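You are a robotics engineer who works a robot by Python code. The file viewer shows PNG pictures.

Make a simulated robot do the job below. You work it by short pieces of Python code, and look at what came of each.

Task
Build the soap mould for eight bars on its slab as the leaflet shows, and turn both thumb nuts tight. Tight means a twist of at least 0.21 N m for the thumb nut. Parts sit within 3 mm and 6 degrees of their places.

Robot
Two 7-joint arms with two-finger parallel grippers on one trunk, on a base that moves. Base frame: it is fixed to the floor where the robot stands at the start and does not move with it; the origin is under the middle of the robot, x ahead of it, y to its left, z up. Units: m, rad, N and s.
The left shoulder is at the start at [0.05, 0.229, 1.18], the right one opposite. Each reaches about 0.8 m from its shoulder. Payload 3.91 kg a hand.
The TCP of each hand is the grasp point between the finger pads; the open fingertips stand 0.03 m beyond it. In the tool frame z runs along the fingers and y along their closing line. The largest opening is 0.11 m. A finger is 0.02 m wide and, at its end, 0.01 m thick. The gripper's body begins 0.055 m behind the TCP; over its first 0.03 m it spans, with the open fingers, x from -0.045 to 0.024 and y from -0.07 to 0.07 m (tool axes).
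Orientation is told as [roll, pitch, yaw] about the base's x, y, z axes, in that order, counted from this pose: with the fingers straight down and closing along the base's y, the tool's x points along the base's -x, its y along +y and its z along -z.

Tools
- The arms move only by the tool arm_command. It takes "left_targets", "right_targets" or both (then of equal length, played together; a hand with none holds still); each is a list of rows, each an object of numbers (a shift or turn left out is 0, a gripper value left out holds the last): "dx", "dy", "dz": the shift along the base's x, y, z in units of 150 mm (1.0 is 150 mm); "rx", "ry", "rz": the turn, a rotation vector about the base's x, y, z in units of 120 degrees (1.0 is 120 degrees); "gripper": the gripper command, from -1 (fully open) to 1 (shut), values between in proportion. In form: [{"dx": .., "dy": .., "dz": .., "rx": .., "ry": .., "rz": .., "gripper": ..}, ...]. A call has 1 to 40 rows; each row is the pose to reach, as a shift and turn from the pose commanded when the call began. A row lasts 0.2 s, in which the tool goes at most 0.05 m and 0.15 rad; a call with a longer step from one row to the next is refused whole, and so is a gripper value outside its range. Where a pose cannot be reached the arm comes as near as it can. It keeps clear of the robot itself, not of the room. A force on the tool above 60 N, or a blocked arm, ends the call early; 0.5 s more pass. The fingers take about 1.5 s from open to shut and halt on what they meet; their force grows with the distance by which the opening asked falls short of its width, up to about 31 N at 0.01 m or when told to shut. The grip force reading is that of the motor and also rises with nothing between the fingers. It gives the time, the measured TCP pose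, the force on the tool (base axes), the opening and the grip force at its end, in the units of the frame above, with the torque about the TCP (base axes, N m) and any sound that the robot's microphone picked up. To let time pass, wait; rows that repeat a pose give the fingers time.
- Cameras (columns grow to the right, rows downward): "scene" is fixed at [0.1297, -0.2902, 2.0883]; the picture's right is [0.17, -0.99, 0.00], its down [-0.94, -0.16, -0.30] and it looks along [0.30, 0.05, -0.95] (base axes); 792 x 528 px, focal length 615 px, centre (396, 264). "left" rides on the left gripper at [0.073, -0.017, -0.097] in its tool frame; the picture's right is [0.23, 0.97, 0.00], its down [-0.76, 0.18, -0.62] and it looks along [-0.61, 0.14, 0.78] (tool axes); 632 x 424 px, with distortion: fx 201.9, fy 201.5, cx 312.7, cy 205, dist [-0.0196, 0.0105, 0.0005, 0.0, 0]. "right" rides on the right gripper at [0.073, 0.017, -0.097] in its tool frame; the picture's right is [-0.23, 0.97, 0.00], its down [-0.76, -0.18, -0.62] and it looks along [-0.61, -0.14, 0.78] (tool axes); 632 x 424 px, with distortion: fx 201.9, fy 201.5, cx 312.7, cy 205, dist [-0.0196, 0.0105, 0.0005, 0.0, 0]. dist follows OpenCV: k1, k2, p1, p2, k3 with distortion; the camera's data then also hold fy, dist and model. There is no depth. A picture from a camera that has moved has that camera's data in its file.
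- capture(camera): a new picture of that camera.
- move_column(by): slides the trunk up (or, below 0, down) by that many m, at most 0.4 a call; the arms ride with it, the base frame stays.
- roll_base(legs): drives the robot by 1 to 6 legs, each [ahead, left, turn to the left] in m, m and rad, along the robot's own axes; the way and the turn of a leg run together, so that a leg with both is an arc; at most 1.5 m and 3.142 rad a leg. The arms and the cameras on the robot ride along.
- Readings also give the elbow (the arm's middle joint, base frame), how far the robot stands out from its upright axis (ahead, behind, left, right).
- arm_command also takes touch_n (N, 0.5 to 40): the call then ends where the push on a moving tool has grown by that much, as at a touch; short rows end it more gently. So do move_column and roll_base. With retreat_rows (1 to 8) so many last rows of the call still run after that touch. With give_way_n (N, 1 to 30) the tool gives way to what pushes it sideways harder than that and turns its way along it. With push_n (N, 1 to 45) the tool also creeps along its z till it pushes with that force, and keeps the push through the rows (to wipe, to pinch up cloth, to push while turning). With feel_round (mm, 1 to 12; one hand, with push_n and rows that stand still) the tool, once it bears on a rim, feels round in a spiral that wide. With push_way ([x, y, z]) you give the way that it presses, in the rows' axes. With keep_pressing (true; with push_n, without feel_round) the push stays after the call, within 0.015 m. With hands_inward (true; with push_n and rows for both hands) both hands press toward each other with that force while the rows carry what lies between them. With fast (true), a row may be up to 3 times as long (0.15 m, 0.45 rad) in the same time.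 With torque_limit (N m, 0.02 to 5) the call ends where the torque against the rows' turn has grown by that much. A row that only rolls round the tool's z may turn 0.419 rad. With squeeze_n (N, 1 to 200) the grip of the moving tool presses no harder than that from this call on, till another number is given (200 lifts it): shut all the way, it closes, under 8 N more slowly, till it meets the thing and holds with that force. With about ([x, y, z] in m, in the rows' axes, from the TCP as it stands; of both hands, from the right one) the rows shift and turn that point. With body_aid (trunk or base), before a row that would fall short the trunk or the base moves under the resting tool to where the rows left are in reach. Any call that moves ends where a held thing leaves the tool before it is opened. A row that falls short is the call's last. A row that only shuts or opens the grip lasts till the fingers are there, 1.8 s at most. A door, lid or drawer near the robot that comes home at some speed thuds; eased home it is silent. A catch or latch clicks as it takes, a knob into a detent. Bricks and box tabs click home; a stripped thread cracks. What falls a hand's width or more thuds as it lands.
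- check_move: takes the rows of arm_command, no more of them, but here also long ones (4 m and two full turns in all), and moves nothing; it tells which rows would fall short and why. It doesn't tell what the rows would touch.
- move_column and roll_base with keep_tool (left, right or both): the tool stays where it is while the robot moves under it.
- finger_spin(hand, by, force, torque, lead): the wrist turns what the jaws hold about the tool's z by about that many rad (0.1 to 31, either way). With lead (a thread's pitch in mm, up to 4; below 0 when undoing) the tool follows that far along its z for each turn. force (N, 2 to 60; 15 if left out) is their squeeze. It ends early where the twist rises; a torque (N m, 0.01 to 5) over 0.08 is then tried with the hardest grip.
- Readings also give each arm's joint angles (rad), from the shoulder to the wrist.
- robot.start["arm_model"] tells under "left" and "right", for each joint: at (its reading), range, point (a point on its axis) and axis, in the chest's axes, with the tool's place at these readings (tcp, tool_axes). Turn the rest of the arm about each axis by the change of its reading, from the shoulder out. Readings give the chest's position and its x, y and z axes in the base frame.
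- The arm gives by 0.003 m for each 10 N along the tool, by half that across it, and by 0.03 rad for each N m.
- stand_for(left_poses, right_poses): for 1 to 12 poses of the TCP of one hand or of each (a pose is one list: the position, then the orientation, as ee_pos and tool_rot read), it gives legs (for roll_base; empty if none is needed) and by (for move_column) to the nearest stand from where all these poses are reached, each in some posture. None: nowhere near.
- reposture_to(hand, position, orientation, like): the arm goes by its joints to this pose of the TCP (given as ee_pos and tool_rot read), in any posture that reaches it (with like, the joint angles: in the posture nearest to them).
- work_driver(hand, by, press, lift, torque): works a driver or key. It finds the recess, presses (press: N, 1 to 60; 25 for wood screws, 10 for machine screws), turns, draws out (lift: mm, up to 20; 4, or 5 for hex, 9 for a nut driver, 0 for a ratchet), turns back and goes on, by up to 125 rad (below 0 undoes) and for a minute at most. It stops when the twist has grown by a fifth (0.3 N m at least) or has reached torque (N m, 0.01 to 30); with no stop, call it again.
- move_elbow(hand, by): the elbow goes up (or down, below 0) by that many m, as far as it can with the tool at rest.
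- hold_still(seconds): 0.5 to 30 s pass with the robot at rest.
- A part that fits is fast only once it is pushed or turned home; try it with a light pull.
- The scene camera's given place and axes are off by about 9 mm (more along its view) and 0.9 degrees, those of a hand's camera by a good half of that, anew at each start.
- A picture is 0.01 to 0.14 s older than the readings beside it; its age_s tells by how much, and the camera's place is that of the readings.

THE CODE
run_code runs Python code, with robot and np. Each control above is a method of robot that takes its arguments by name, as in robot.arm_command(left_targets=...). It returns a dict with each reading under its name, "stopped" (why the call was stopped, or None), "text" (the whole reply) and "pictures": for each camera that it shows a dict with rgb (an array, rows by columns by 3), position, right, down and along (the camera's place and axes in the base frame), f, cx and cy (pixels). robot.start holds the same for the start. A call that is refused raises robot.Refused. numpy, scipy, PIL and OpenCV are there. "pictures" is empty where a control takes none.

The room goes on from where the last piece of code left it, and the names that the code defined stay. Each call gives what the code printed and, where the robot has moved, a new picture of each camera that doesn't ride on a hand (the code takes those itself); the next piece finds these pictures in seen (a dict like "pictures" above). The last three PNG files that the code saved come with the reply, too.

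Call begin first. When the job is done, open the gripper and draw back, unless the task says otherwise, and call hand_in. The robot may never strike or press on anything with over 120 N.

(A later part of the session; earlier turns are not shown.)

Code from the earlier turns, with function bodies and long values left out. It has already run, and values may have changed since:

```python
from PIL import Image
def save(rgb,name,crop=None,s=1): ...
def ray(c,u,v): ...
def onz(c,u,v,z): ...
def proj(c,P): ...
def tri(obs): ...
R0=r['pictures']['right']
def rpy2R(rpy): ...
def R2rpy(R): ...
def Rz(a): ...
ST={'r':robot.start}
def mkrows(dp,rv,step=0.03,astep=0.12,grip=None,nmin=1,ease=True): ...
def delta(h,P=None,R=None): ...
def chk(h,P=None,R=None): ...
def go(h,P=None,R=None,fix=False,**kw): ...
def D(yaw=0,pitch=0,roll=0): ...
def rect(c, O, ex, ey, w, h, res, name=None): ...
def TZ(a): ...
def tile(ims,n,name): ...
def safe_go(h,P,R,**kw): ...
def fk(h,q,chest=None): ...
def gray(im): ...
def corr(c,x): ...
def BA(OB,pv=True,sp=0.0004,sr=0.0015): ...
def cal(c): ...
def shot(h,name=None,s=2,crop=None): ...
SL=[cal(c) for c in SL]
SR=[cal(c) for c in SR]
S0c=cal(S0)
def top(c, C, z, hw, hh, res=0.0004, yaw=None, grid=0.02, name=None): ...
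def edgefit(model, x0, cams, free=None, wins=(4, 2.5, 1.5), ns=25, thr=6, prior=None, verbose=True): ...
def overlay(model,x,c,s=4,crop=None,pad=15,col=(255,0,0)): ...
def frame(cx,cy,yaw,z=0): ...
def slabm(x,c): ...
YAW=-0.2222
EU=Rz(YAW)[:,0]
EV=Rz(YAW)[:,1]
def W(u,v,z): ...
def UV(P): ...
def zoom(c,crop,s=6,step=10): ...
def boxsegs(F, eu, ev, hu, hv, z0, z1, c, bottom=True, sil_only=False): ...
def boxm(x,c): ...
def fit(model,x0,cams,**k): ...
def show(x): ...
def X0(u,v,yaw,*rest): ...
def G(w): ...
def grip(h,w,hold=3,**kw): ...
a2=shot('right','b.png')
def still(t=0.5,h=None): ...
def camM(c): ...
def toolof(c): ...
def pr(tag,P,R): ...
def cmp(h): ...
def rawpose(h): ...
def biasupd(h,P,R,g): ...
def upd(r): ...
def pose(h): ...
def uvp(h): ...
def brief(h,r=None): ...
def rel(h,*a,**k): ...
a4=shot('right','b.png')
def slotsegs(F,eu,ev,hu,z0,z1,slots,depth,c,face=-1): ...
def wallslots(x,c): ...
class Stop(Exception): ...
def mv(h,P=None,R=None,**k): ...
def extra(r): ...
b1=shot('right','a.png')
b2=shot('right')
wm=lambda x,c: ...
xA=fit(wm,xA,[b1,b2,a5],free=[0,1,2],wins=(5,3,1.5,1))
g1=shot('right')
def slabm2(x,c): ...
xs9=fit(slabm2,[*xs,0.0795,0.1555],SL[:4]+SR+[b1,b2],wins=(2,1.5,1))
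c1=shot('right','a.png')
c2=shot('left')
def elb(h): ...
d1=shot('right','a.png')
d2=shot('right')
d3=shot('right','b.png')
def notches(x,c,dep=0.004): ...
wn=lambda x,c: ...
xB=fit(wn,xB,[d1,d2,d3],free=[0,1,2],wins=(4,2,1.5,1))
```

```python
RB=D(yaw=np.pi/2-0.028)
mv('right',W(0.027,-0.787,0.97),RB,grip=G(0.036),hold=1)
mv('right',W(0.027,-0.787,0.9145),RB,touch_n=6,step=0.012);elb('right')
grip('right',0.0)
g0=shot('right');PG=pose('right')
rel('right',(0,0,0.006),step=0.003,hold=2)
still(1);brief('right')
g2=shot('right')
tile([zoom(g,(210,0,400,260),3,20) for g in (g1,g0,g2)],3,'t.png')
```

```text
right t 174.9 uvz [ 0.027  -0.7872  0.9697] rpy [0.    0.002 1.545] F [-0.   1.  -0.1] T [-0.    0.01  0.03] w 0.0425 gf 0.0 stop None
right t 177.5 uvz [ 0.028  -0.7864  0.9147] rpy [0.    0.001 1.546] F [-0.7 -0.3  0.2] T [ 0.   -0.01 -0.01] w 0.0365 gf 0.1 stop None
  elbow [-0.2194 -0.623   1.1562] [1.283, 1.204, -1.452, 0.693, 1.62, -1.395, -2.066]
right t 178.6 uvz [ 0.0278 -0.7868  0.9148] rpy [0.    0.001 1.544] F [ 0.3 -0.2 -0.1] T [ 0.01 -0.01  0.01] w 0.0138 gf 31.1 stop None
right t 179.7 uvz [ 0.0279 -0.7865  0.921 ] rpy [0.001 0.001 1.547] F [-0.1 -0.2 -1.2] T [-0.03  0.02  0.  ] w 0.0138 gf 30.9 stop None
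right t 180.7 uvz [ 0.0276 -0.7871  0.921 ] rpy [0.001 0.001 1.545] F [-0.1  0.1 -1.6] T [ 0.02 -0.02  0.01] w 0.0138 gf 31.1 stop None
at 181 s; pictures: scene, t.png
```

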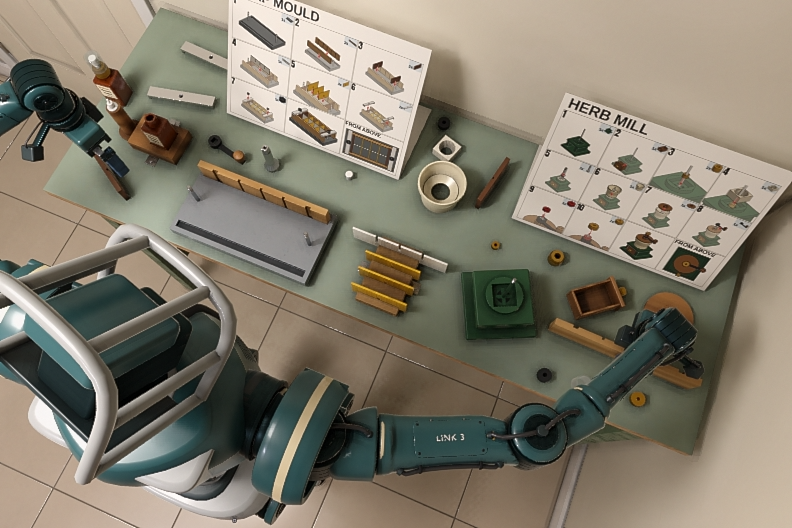

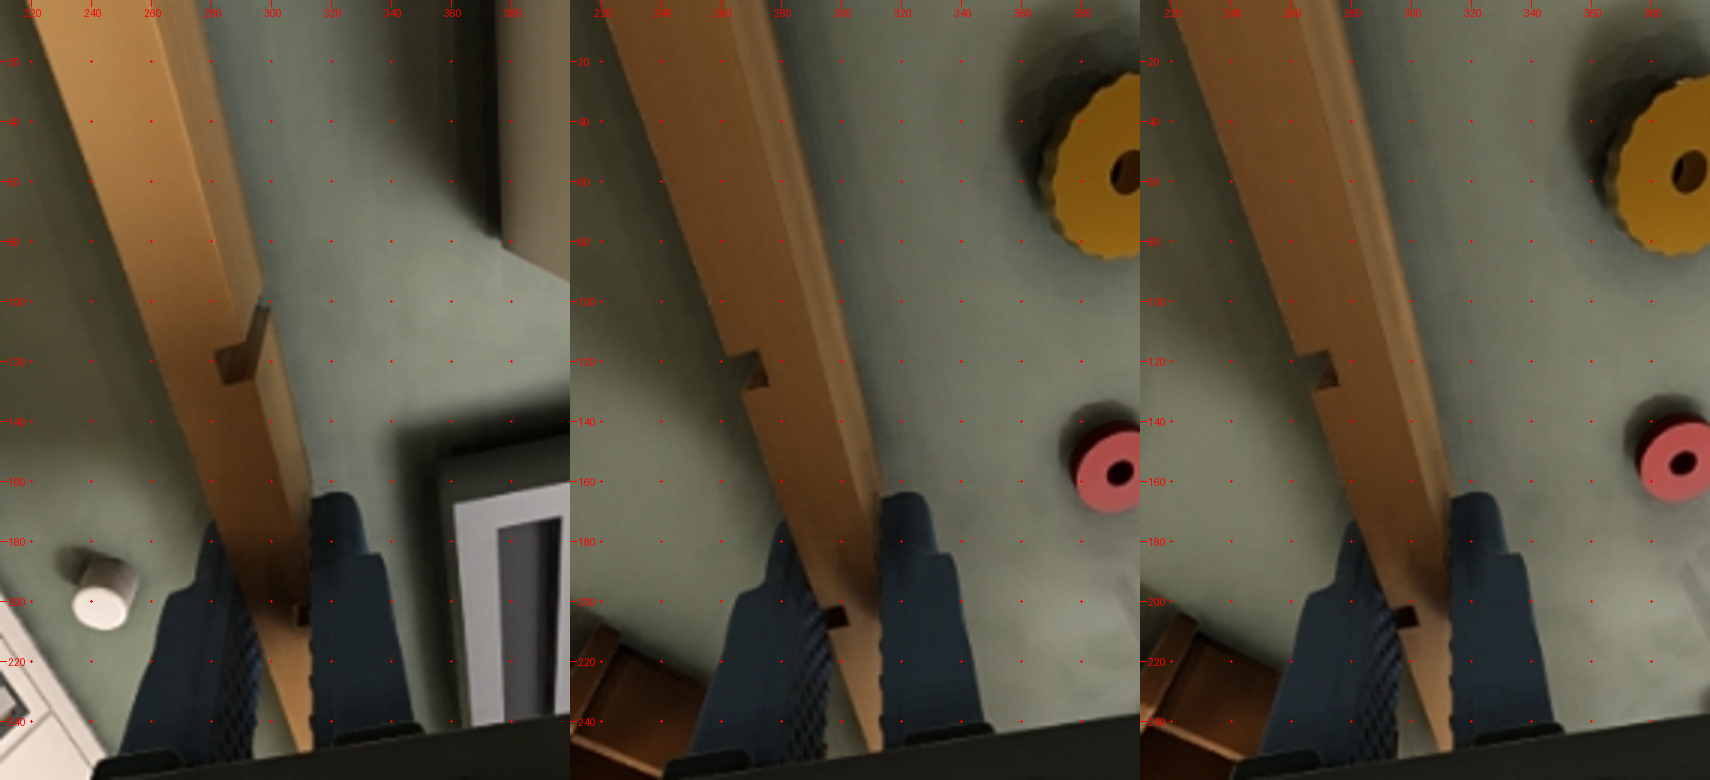

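```python
R90=D(yaw=np.pi/2)
mv('right',W(0.02,-0.787,1.008),RB,step=0.012)
mv('right',W(-0.058,-0.787,1.008),R90,step=0.015)
chk('right',W(-0.058,-0.40,1.008),R90)
mv('right',W(-0.058,-0.40,1.008),R90,step=0.015);elb('right')
mv('right',W(-0.060,-0.20,0.99),R90,step=0.015);elb('right')
mv('right',W(-0.062,-0.02,0.99),R90,step=0.015);elb('right')
mv('right',W(-0.062,0.0,0.950),R90,step=0.01,hold=1);elb('right')
chk('left',W(-0.06,0.19,1.01),D(yaw=-0.2,pitch=-0.35))
r1=shot('right','a.png')
```

```text
right t 182.9 uvz [ 0.0196 -0.786   1.0085] rpy [0.003 0.002 1.536] F [ 0.2 -0.1 -1.4] T [ 0.02 -0.02 -0.04] w 0.0138 gf 30.7 stop None
right t 185.0 uvz [-0.0577 -0.7871  1.0075] rpy [-0.005 -0.006  1.573] F [-0.1  0.1 -0.8] T [ 0.02  0.   -0.01] w 0.0138 gf 31.2 stop None
every row is in reach
right t 191.0 uvz [-0.0592 -0.4013  1.0077] rpy [0.003 0.001 1.573] F [ 0.1  0.  -1.2] T [0.   0.   0.01] w 0.0138 gf 31.2 stop None
  elbow [-0.2486 -0.6347  1.188 ] [1.468, 1.316, -1.452, 2.276, 1.566, -1.604, -0.614]
right t 194.6 uvz [-0.059  -0.1995  0.9898] rpy [0.003 0.002 1.573] F [-0.1  0.8 -2.2] T [-0.    0.02  0.05] w 0.0138 gf 30.8 stop None
  elbow [-0.0814 -0.4992  1.1633] [1.429, 0.604, -1.496, 2.18, 1.475, -1.634, -0.003]
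right t 197.8 uvz [-0.0617 -0.0181  0.9906] rpy [-0.003 -0.     1.57 ] F [ 0.8 -0.4 -1.9] T [-0.01 -0.02  0.  ] w 0.0138 gf 31.3 stop None
  elbow [-0.0335 -0.3187  1.1611] [1.463, -0.005, -1.52, 1.73, 1.468, -1.639, 0.159]
right t 199.7 uvz [-0.0625 -0.0015  0.9497] rpy [-0.004 -0.     1.572] F [ 0.7 -0.3 -1.9] T [-0.01  0.01 -0.01] w 0.0138 gf 31.9 stop None
  elbow [-0.0386 -0.3021  1.1419] [1.396, -0.056, -1.588, 1.658, 1.391, -1.58, 0.143]
every row is in reach
at 200 s; pictures: scene, a.png
```

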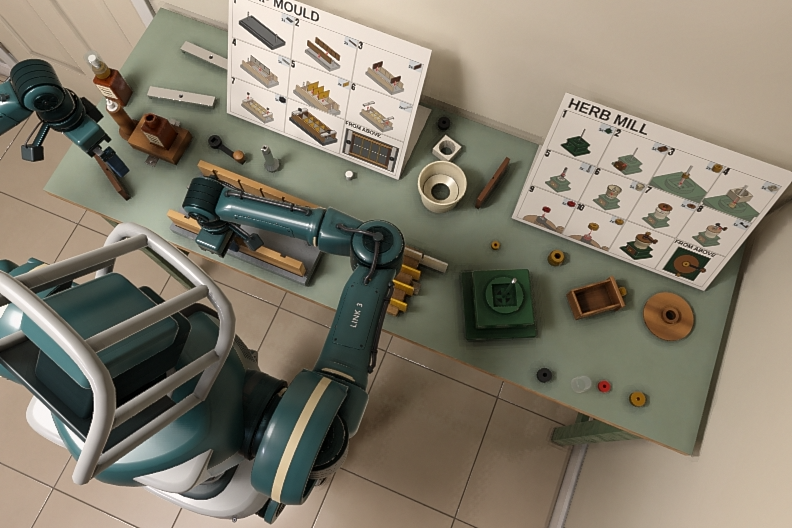

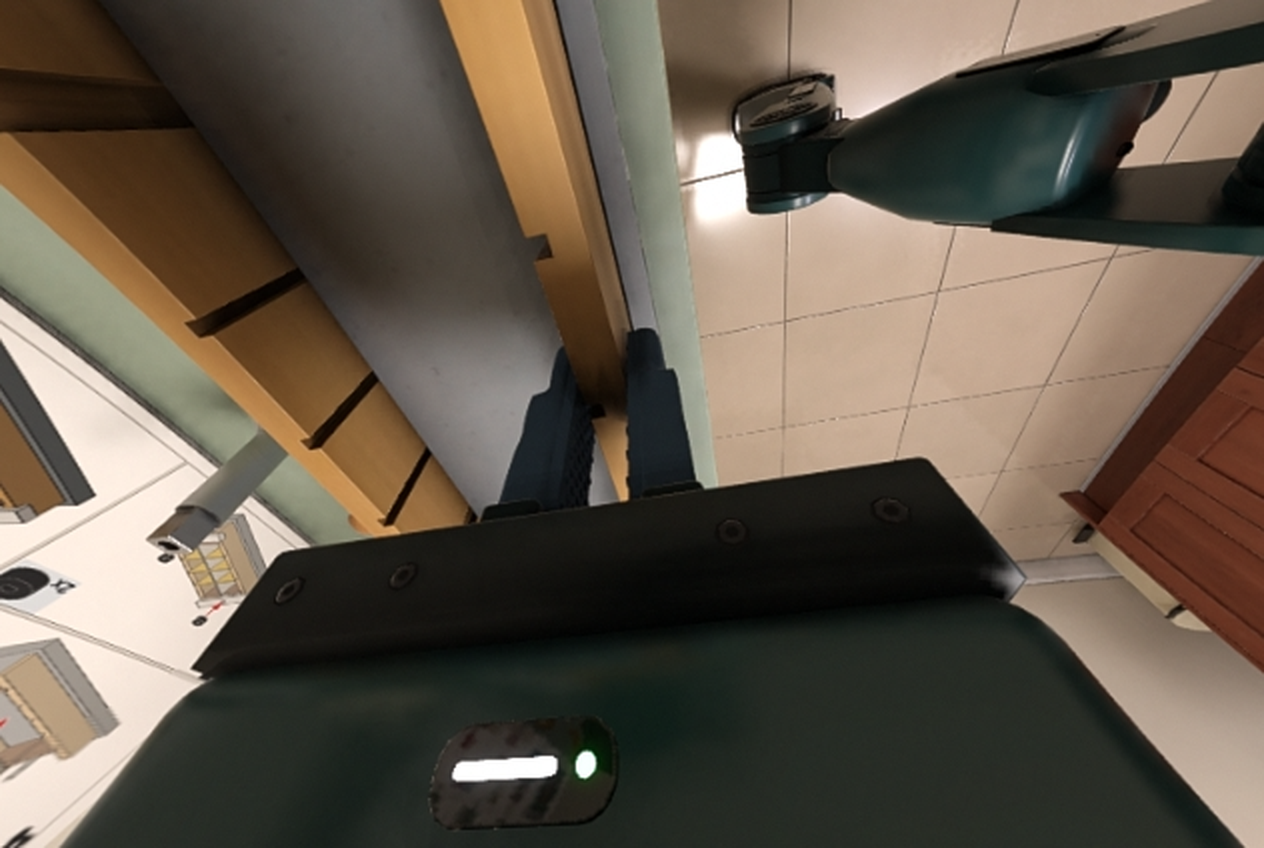

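```python
mv('left',W(-0.05,0.19,1.01),D(yaw=-0.2,pitch=-0.2),hold=1)
rel('right',(0,0,-0.004),step=0.002,hold=1)
l1=shot('left','b.png');r1=shot('right')
xw=np.array(xA);xw[:3]=X0(-0.062,-0.001,np.pi);xw[5]=0.8905;xw[6]=0.9449
tile([overlay(lambda x,c:wn(xw,c)+slabm2(xs9,c),None,r1,4,crop=(200,0,380,200)),overlay(lambda x,c:wn(xw,c)+slabm2(xs9,c),None,l1,5,crop=(60,60,340,200))],1,'t.png')
```

```text
left t 201.4 uvz [-0.0505  0.1887  1.0105] rpy [-0.002 -0.194 -0.202] F [ 0.3 -0.3 -1.1] T [0.01 0.01 0.  ] w 0.1099 gf 0.0 stop None
right t 202.1 uvz [-0.0634 -0.0009  0.9463] rpy [-0.004 -0.001  1.572] F [-0.4 -0.7 -0.9] T [-0.02  0.02  0.02] w 0.0138 gf 31.1 stop None
at 202 s; pictures: scene, b.png, t.png
```

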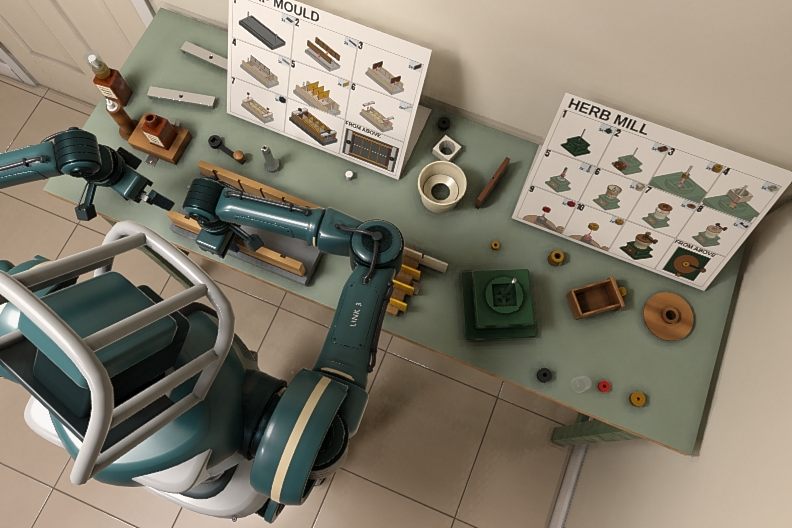

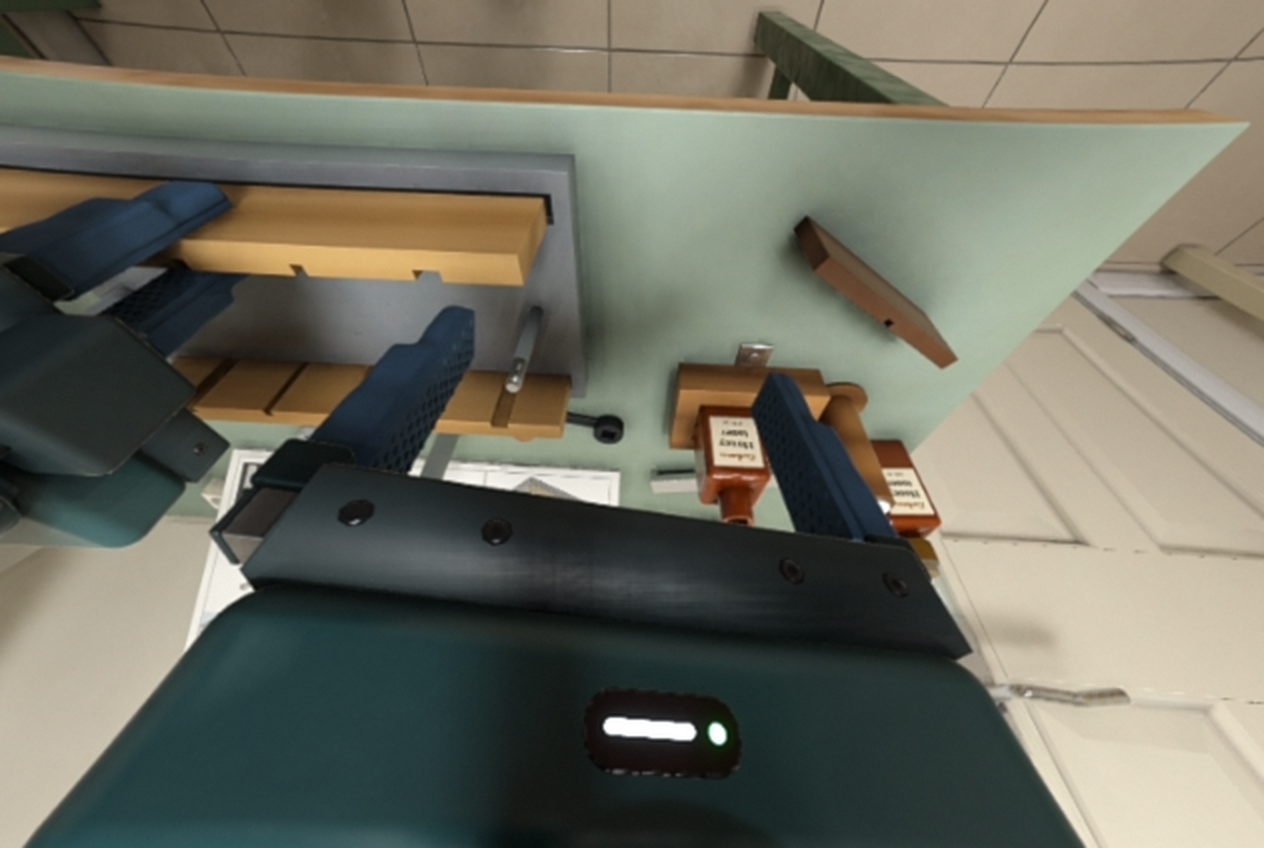

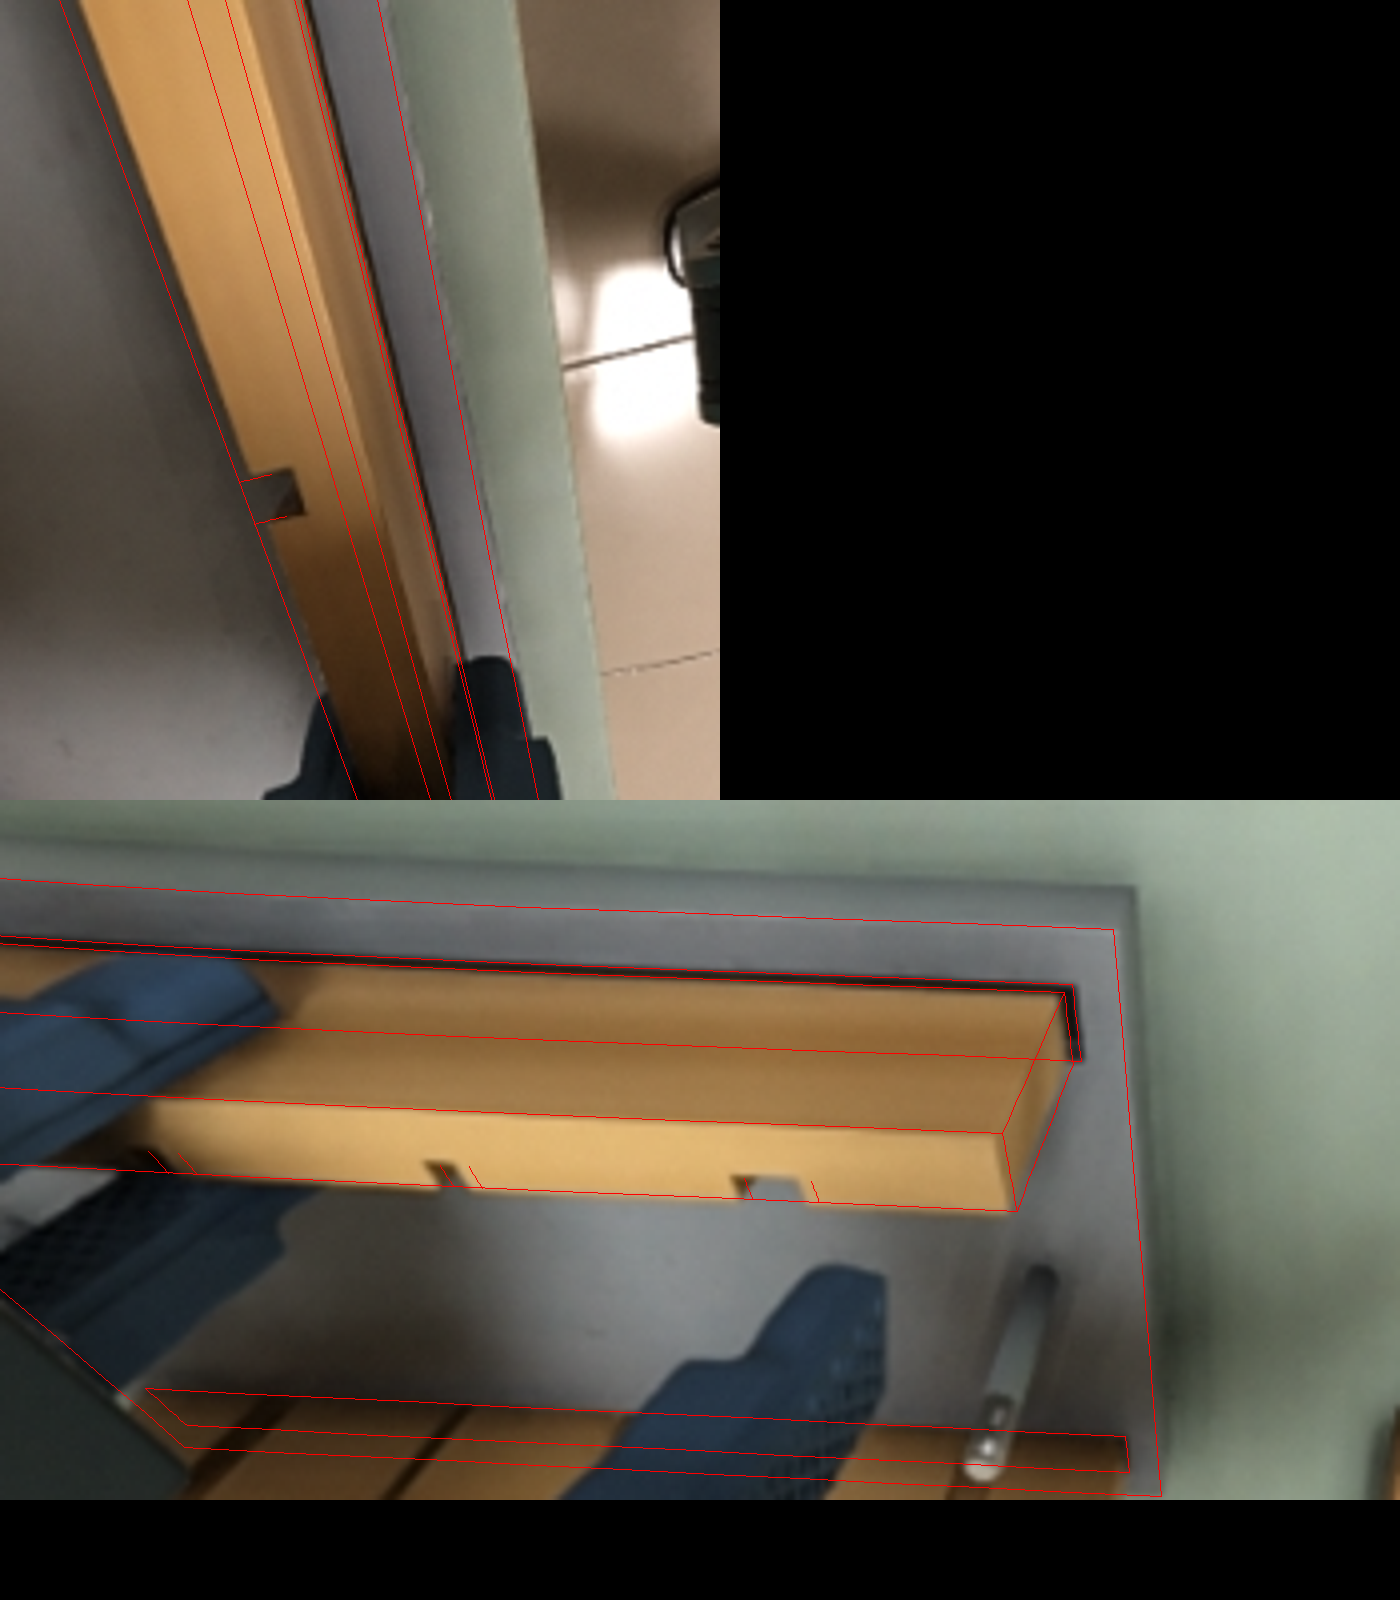

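```python
rel('right',EV*0.0013+EU*0.0004+np.array([0,0,-0.0015]),step=0.002)
r=rel('right',(0,0,-0.02),step=0.002,touch_n=5,ease=False)
l3=shot('left')
if pose('right')[0][2]<0.938:
    r=rel('right',(0,0,-0.008),step=0.001,touch_n=12,ease=False)
Image.fromarray(zoom(l3,(100,60,330,180),6,20)).save('t.png')
```

```text
right t 202.8 uvz [-0.063   0.0004  0.9451] rpy [-0.005 -0.003  1.571] F [ 0.3 -0.3 -1.9] T [-0.02 -0.   -0.03] w 0.0138 gf 30.7 stop None
right t 204.3 uvz [-0.0626  0.0006  0.9411] rpy [-0.005  0.006  1.571] F [-0.   1.8 -1.5] T [ 0.02  0.01 -0.04] w 0.0138 gf 30.8 stop stopped in row 5 (right hand): the force on the tool changed by as much as was asked; the commanded pose now lies on the row's line, as far along as the tool got
at 204 s; pictures: scene, t.png
```

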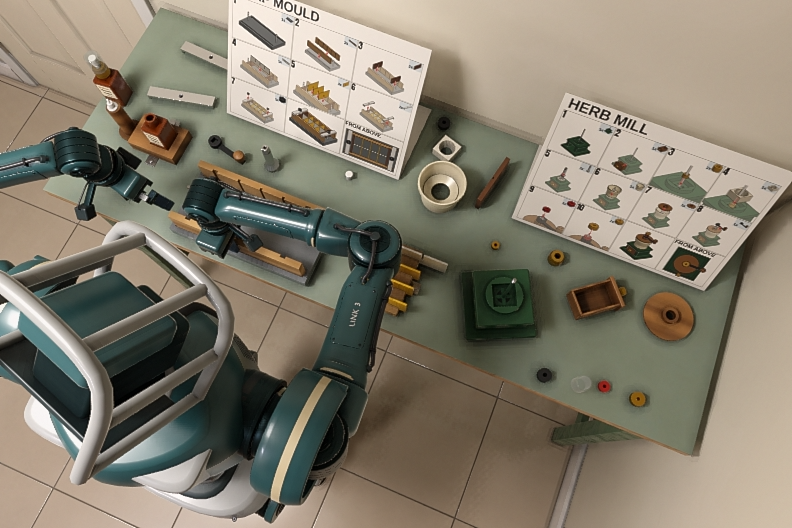

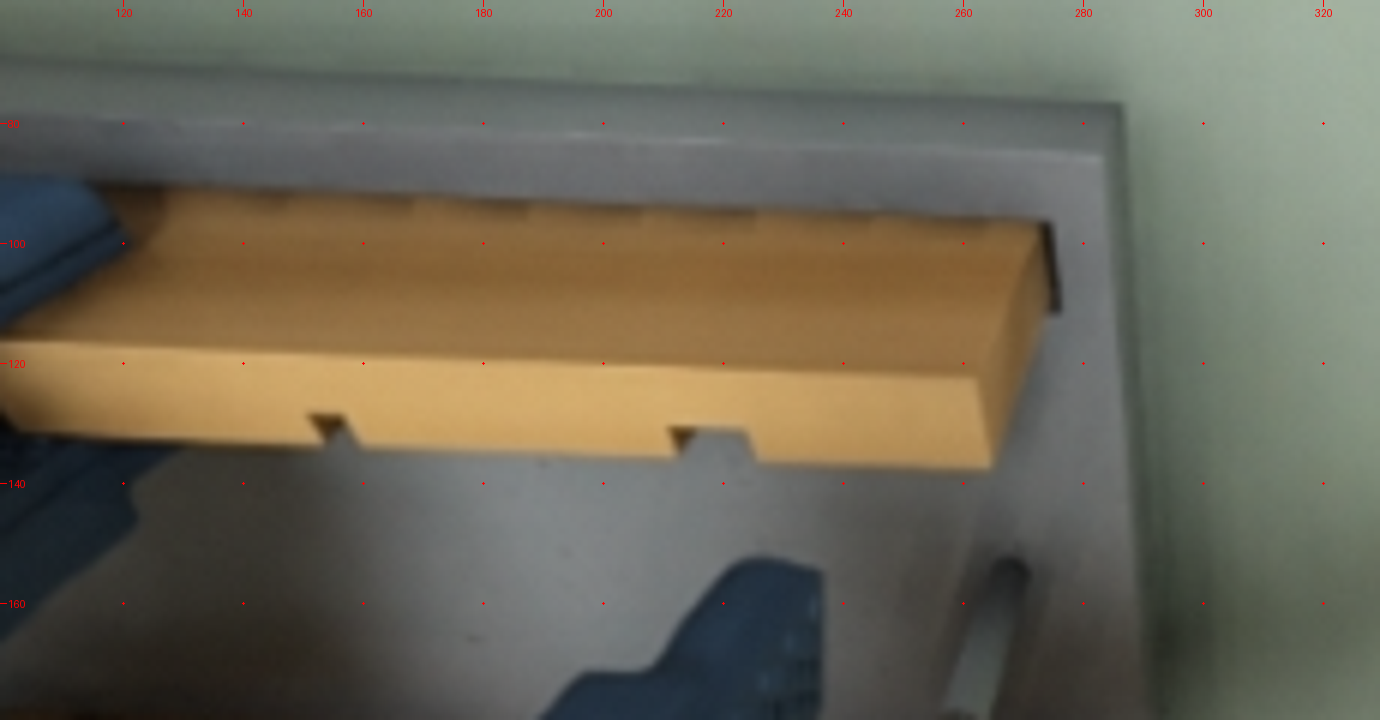

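```python
rel('right',EV*0.0011+np.array([0,0,0.0025]),step=0.002,hold=1)
l2=shot('left')
r=rel('right',(0,0,-0.02),step=0.002,touch_n=5,ease=False)
l3=shot('left')
if pose('right')[0][2]<0.938:
    r=rel('right',(0,0,-0.008),step=0.001,touch_n=12,ease=False)
tile([zoom(c,(100,60,330,180),6,20) for c in (l2,l3)],1,'t.png')
```

```text
right t 204.9 uvz [-0.0632  0.0013  0.9426] rpy [ 0.    -0.004  1.57 ] F [-0.1  0.2 -2. ] T [ 0.   -0.01  0.  ] w 0.0138 gf 31.0 stop None
right t 206.8 uvz [-0.0626  0.0009  0.9345] rpy [-0.001 -0.006  1.571] F [ 0.2 -0.3  0.5] T [ 0.04 -0.03  0.  ] w 0.0138 gf 30.5 stop stopped in row 7 (right hand): the force on the tool changed by as much as was asked; the commanded pose now lies on the row's line, as far along as the tool got
right t 208.7 uvz [-0.0629  0.0009  0.9344] rpy [-0.    -0.006  1.57 ] F [ 0.6 -0.6  0.4] T [0.11 0.   0.02] w 0.0138 gf 30.5 stop stopped in row 7 (right hand): the force on the tool changed by as much as was asked; the commanded pose now lies on the row's line, as far along as the tool got
at 209 s; pictures: scene, t.png
```

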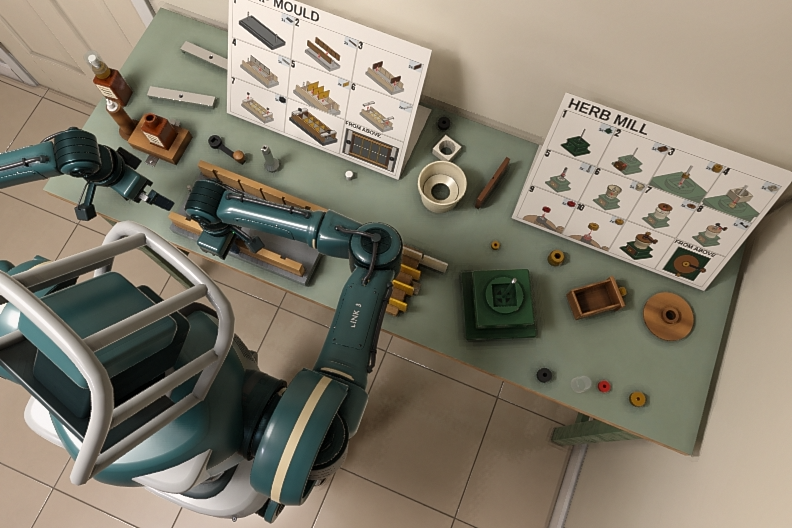

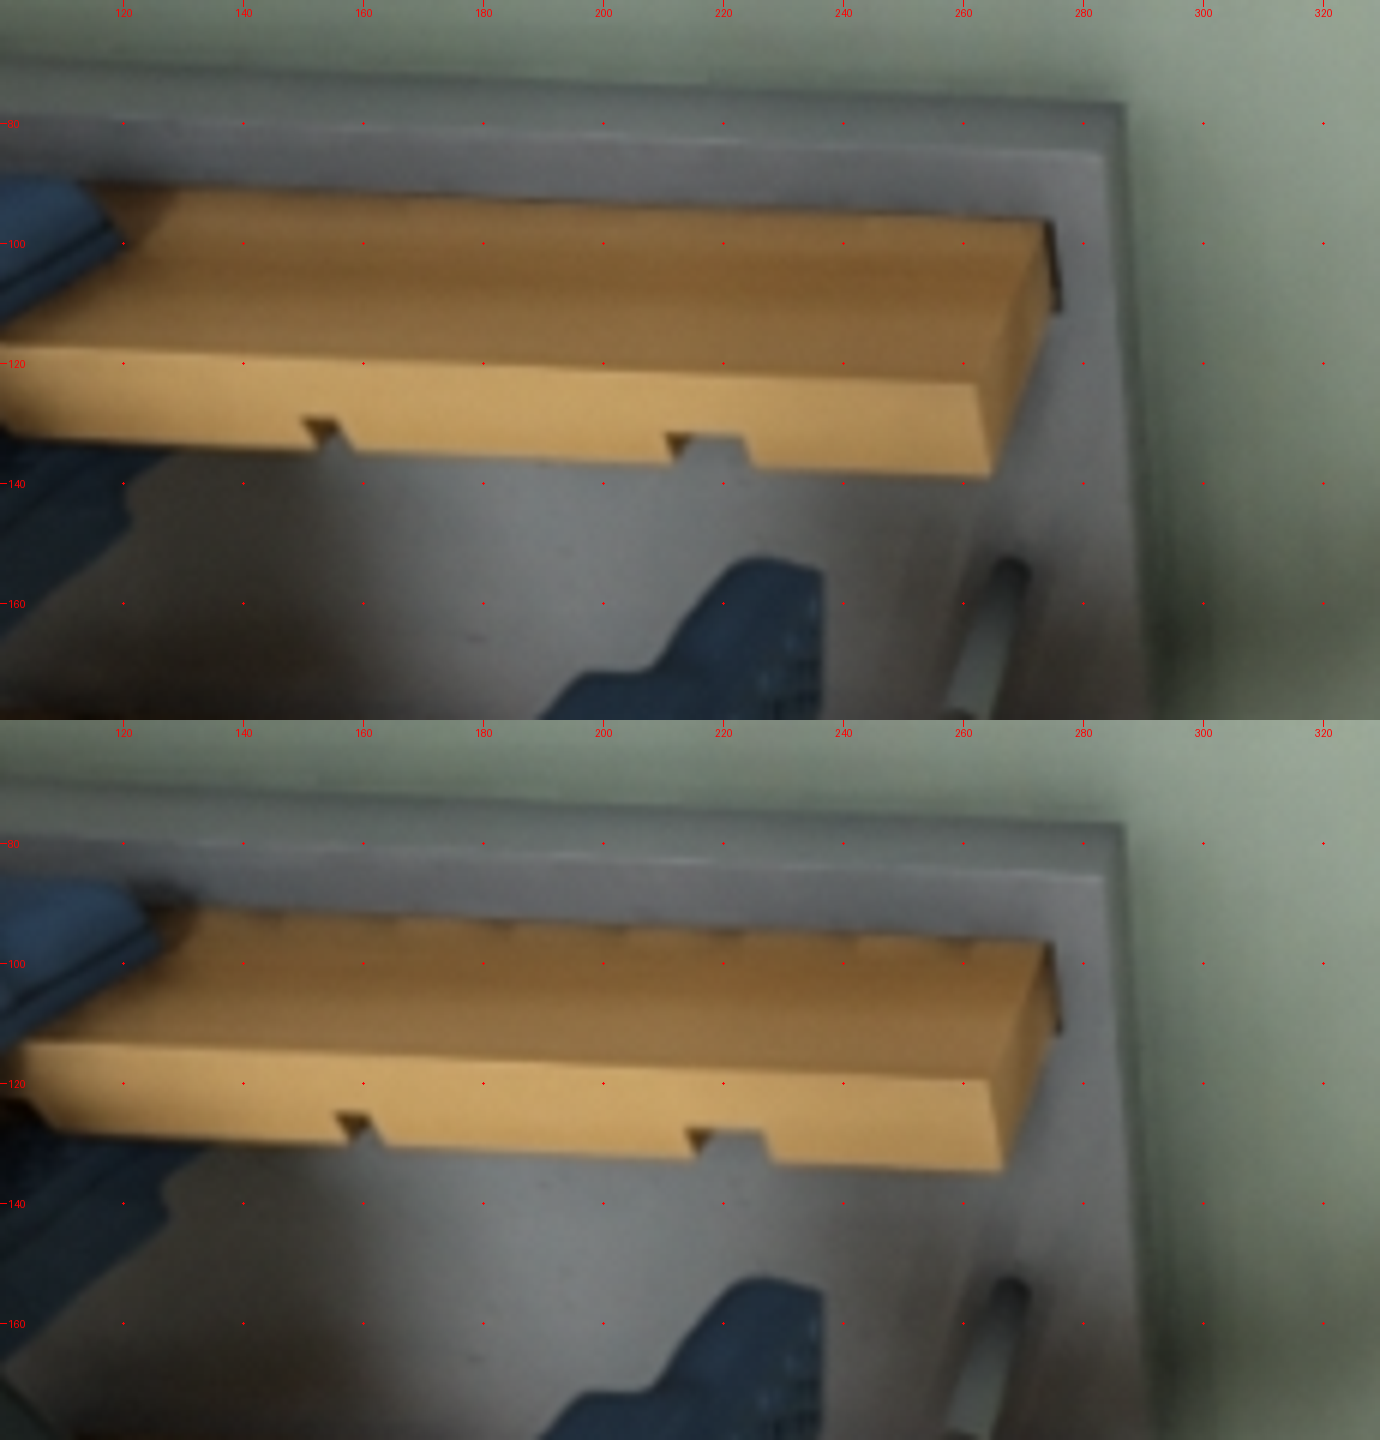

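```python
grip('right',0.035)
mv('right',W(-0.062,0.0,1.03),step=0.015)
mv('right',W(0.0,-0.28,1.10),D(yaw=0.5),grip=-1)
mv('left',W(0.0,0.30,1.04),D(yaw=-0.2),hold=1)
e1=shot('left','a.png')
mv('left',W(-0.02,0.33,1.03),D(yaw=0.75),hold=1);elb('left')
e2=shot('left','b.png')
```

```text
right t 209.9 uvz [-0.0625  0.0004  0.9348] rpy [-0.005  0.001  1.572] F [-0.1  0.1  0. ] T [ 0.   -0.01  0.02] w 0.035 gf 0.1 stop None
right t 212.0 uvz [-0.0618  0.0003  1.0296] rpy [-0.004  0.001  1.57 ] F [-0.2 -0.2  0.8] T [ 0.03  0.01 -0.04] w 0.035 gf 0.0 stop None
right t 214.9 uvz [-0.0006 -0.2791  1.0999] rpy [ 0.002 -0.001  0.498] F [-0.3 -0.9  0.3] T [-0.03  0.    0.  ] w 0.1101 gf 0.1 stop None
left t 216.6 uvz [0.0007 0.2991 1.04  ] rpy [-0.002 -0.005 -0.202] F [-0.   0.6  0.2] T [ 0.02  0.01 -0.03] w 0.1099 gf 0.0 stop None
left t 218.9 uvz [-0.0196  0.3314  1.0301] rpy [0.005 0.    0.753] F [-0.5  0.5  0.2] T [0.   0.   0.02] w 0.1099 gf 0.0 stop None
  elbow [-0.3028  0.4274  1.1975] [1.321, 1.499, -1.244, 1.894, 1.576, -1.655, 1.147]
at 219 s; pictures: scene, a.png, b.png
```

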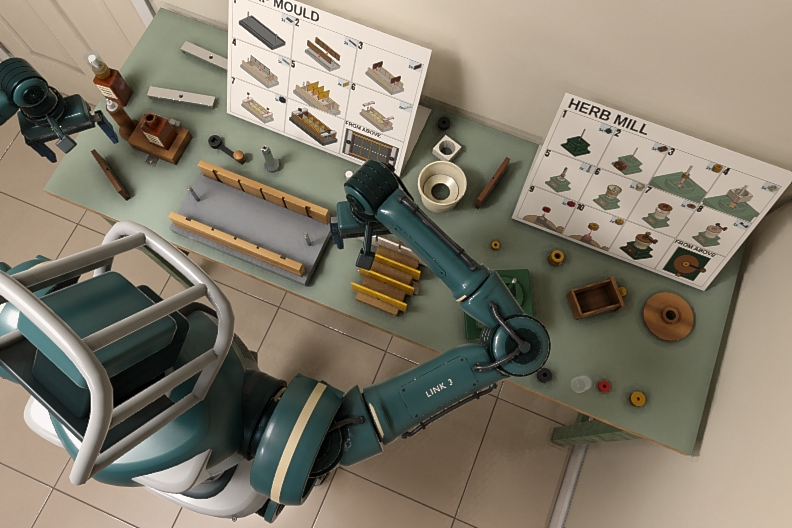

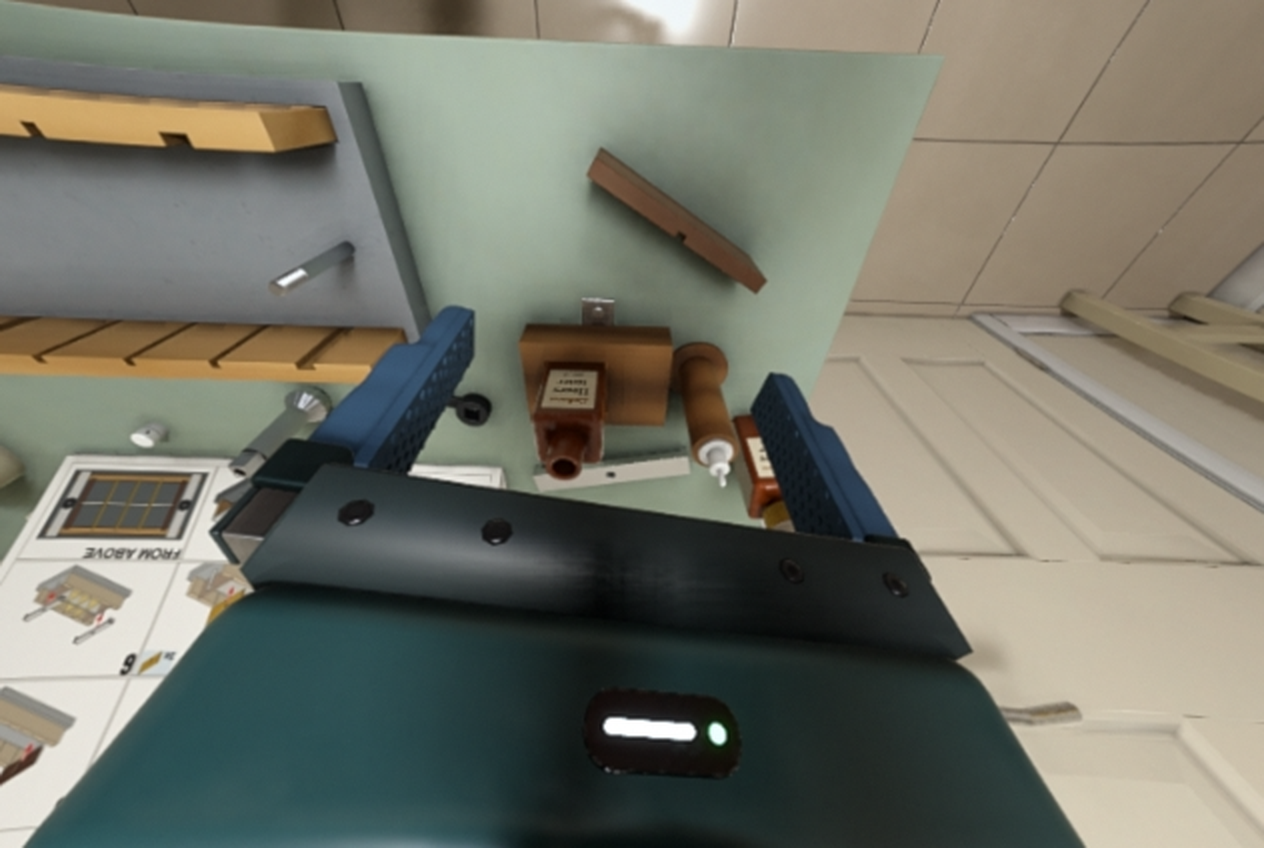

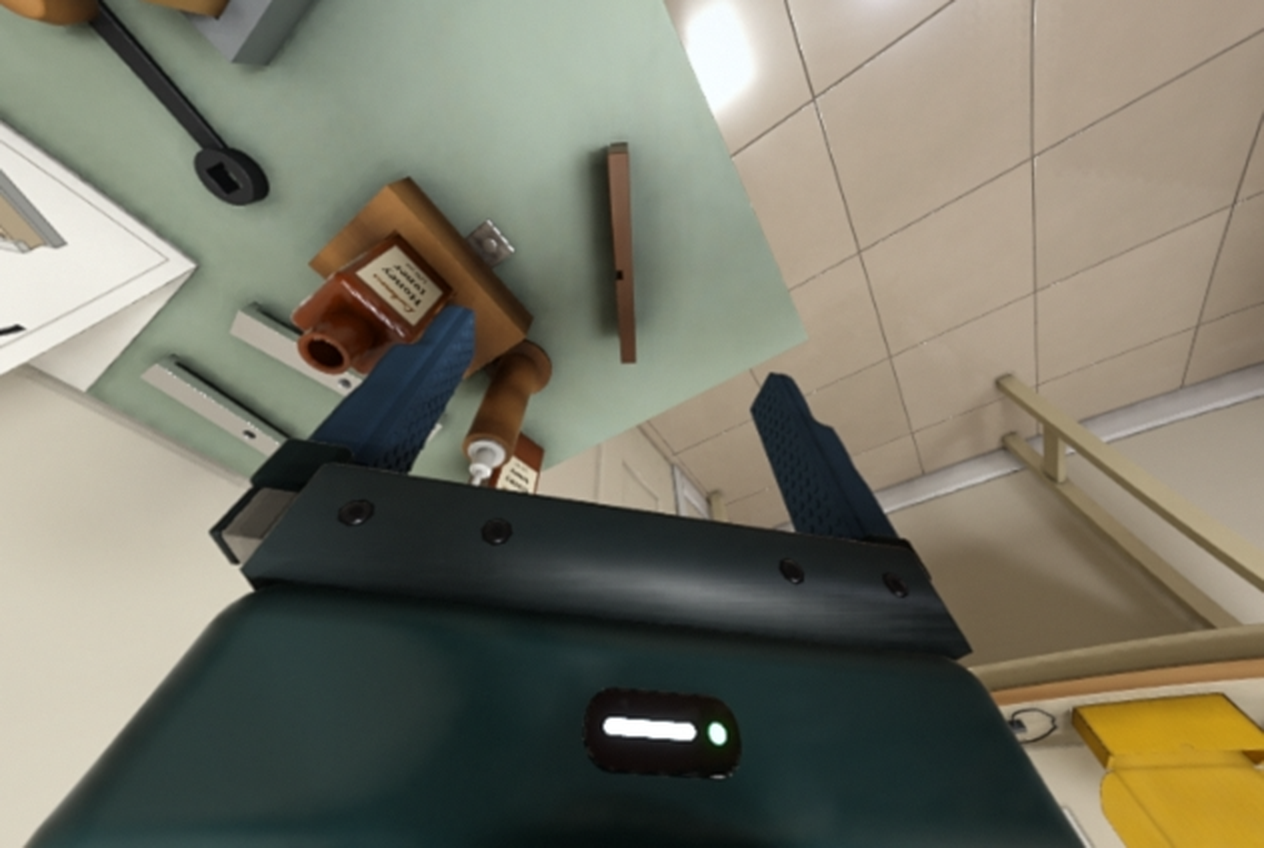

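```python
A_=tri([(e1,293.5,87),(e2,304.5,76)]);B_=tri([(e1,378,146),(e2,310.5,181)]);print(UV(A_[0]),UV(B_[0]),A_[1],B_[1])
m=(UV(A_[0])+UV(B_[0]))/2;d=UV(B_[0])-UV(A_[0]);th=np.arctan2(d[1],d[0]);print(m,th,np.linalg.norm(d))
cu=m[:2]+0.005*np.array([-np.sin(th),np.cos(th)])
xE=fit(boxm,X0(cu[0],cu[1],th-np.pi/2,0.005,np.linalg.norm(d)/2,0.8596,0.906),[e1,e2,SL[0],SL[1],l1,c2],wins=(3,2,1.2));show(xE)
tile([overlay(boxm,xE,c,500) for c in (e1,e2,SL[0],SL[1],l1,c2)],3,'t.png')
```

```text
[-0.0459  0.2786  0.9045] [0.0158 0.381  0.902 ] [0.0009 0.0009] [0.0003 0.0003]
[-0.0151  0.3298  0.9032] 1.0286053992744661 0.11959401595092577
n 484 med res 0.191 x [ 0.6068  0.3966 -0.7596  0.0048  0.0583  0.8613  0.9079]
  uv [-0.0201  0.3305] yaw-YAW -0.5374 rest [0.0048 0.0583 0.8613 0.9079]
at 219 s; pictures: t.png
```

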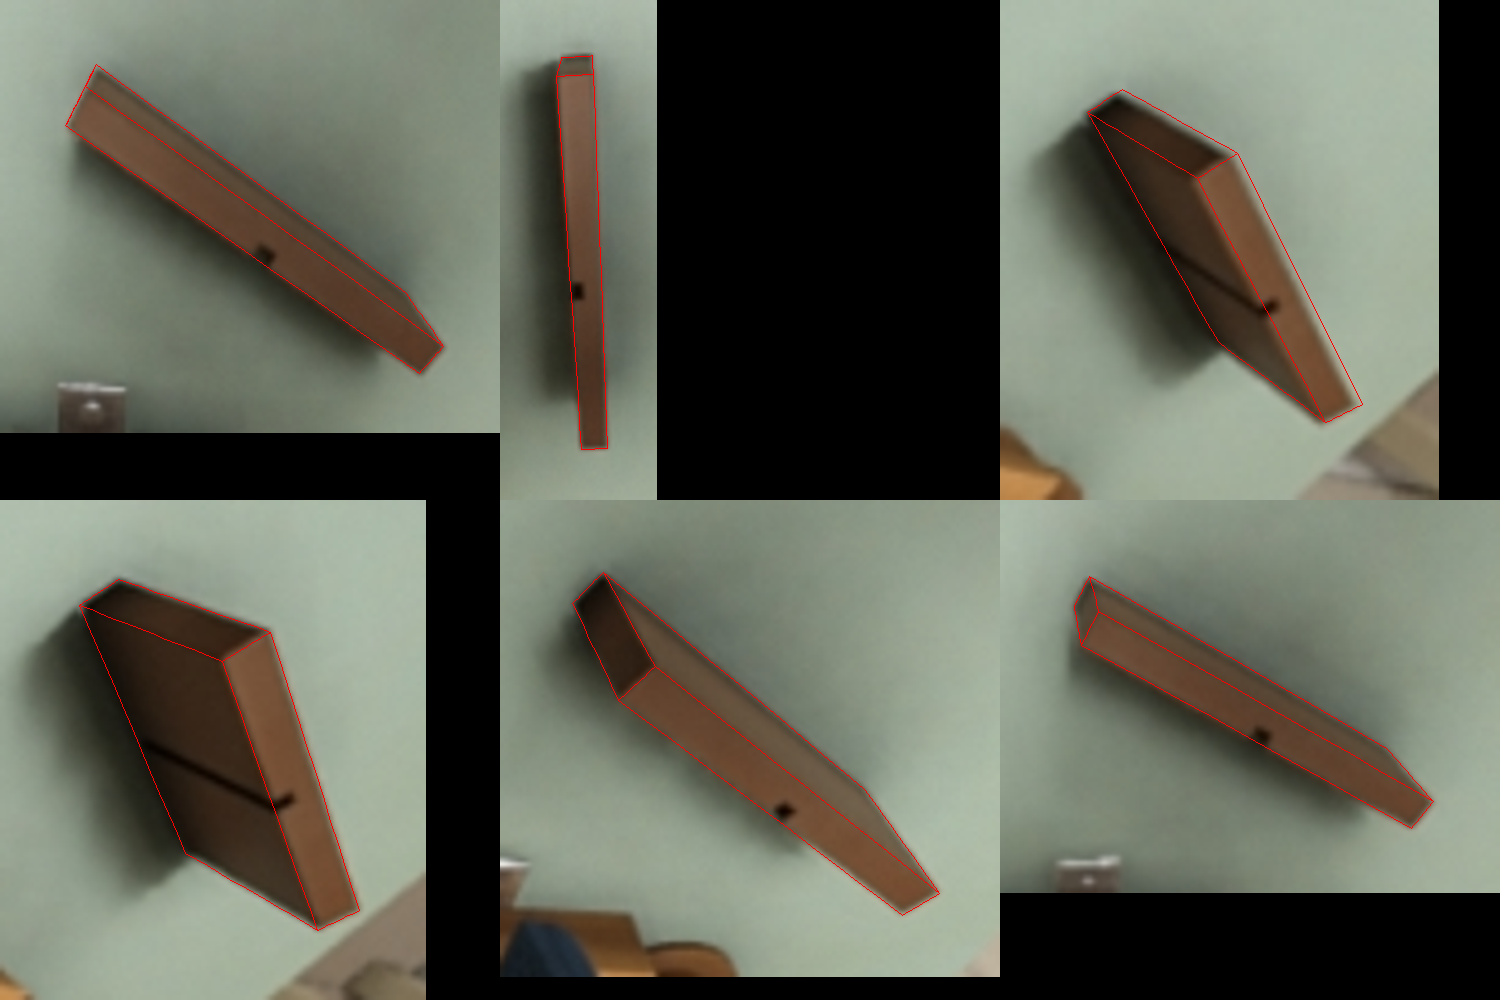

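```python
def studm(x,c):
    S=[]
    P=np.array([x[0],x[1],0]);d=c['position']-P;d[2]=0;d/=np.linalg.norm(d);n=np.array([-d[1],d[0],0])
    for s in (1,-1): S.append((P+s*n*x[2]+[0,0,0.895],P+s*n*x[2]+[0,0,0.955]))
    return S
for v in (0.128,-0.128):
    xx=fit(studm,[*W(0,v,0)[:2],0.004],[SL[0],SL[1],SR[0],SR[3],a4,c1,e1,b2],wins=(2,1.5,1),verbose=False);print(UV([xx[0],xx[1],0]),xx[2])
print('stud top',UV(tri([(a4,550.5,269.5),(a2,484.5,209.5),(c1,235.5,112.5),(b1,318.5,72)])[0]))
thE=xE[2]-YAW+np.pi/2;cE=UV([xE[0],xE[1],0])[:2];OFF=0.022
gE=cE-OFF*np.array([np.cos(thE),np.sin(thE)])
RE=D(yaw=thE)
mv('left',W(*gE,0.97),RE,grip=G(0.034),hold=2)
e3=shot('left')
show(fit(boxm,xE,[e3],free=[0,1,2],wins=(2,1.2)))
mv('left',W(*gE,0.9125),RE,touch_n=6,step=0.012)
grip('left',0.0)
PG=pose('left');g0=shot('left')
rel('left',(0,0,0.006),step=0.003,hold=2)
g1=shot('left','a.png')
```

```text
[0.0003 0.1297 0.    ] 0.0037088825151076832
[ 0.0004 -0.1283  0.    ] 0.00390400000347629
stud top [ 0.0002 -0.1279  0.9535]
left t 220.4 uvz [-0.0297  0.3119  0.9707] rpy [-0.002  0.006  1.032] F [0.4 0.4 0. ] T [-0.03  0.    0.01] w 0.0341 gf 0.0 stop None
n 105 med res 0.183 x [ 0.6082  0.396  -0.7629  0.0048  0.0583  0.8613  0.9079]
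  uv [-0.0187  0.3303] yaw-YAW -0.5407 rest [0.0048 0.0583 0.8613 0.9079]
left t 223.3 uvz [-0.0328  0.3112  0.9115] rpy [-0.004  0.     1.032] F [ 0.2 -0.1  0.1] T [ 0.    0.   -0.02] w 0.0341 gf 0.0 stop None
left t 224.7 uvz [-0.0327  0.3112  0.9115] rpy [-0.004  0.     1.032] F [ 0.2 -0.1 -0. ] T [-0.01 -0.01 -0.03] w 0.0088 gf 31.1 stop None
left t 225.6 uvz [-0.0321  0.3107  0.918 ] rpy [-0.007  0.     1.031] F [-0.3  0.  -0.3] T [-0.02  0.01 -0.02] w 0.0088 gf 31.3 stop None
at 226 s; pictures: scene, a.png
```

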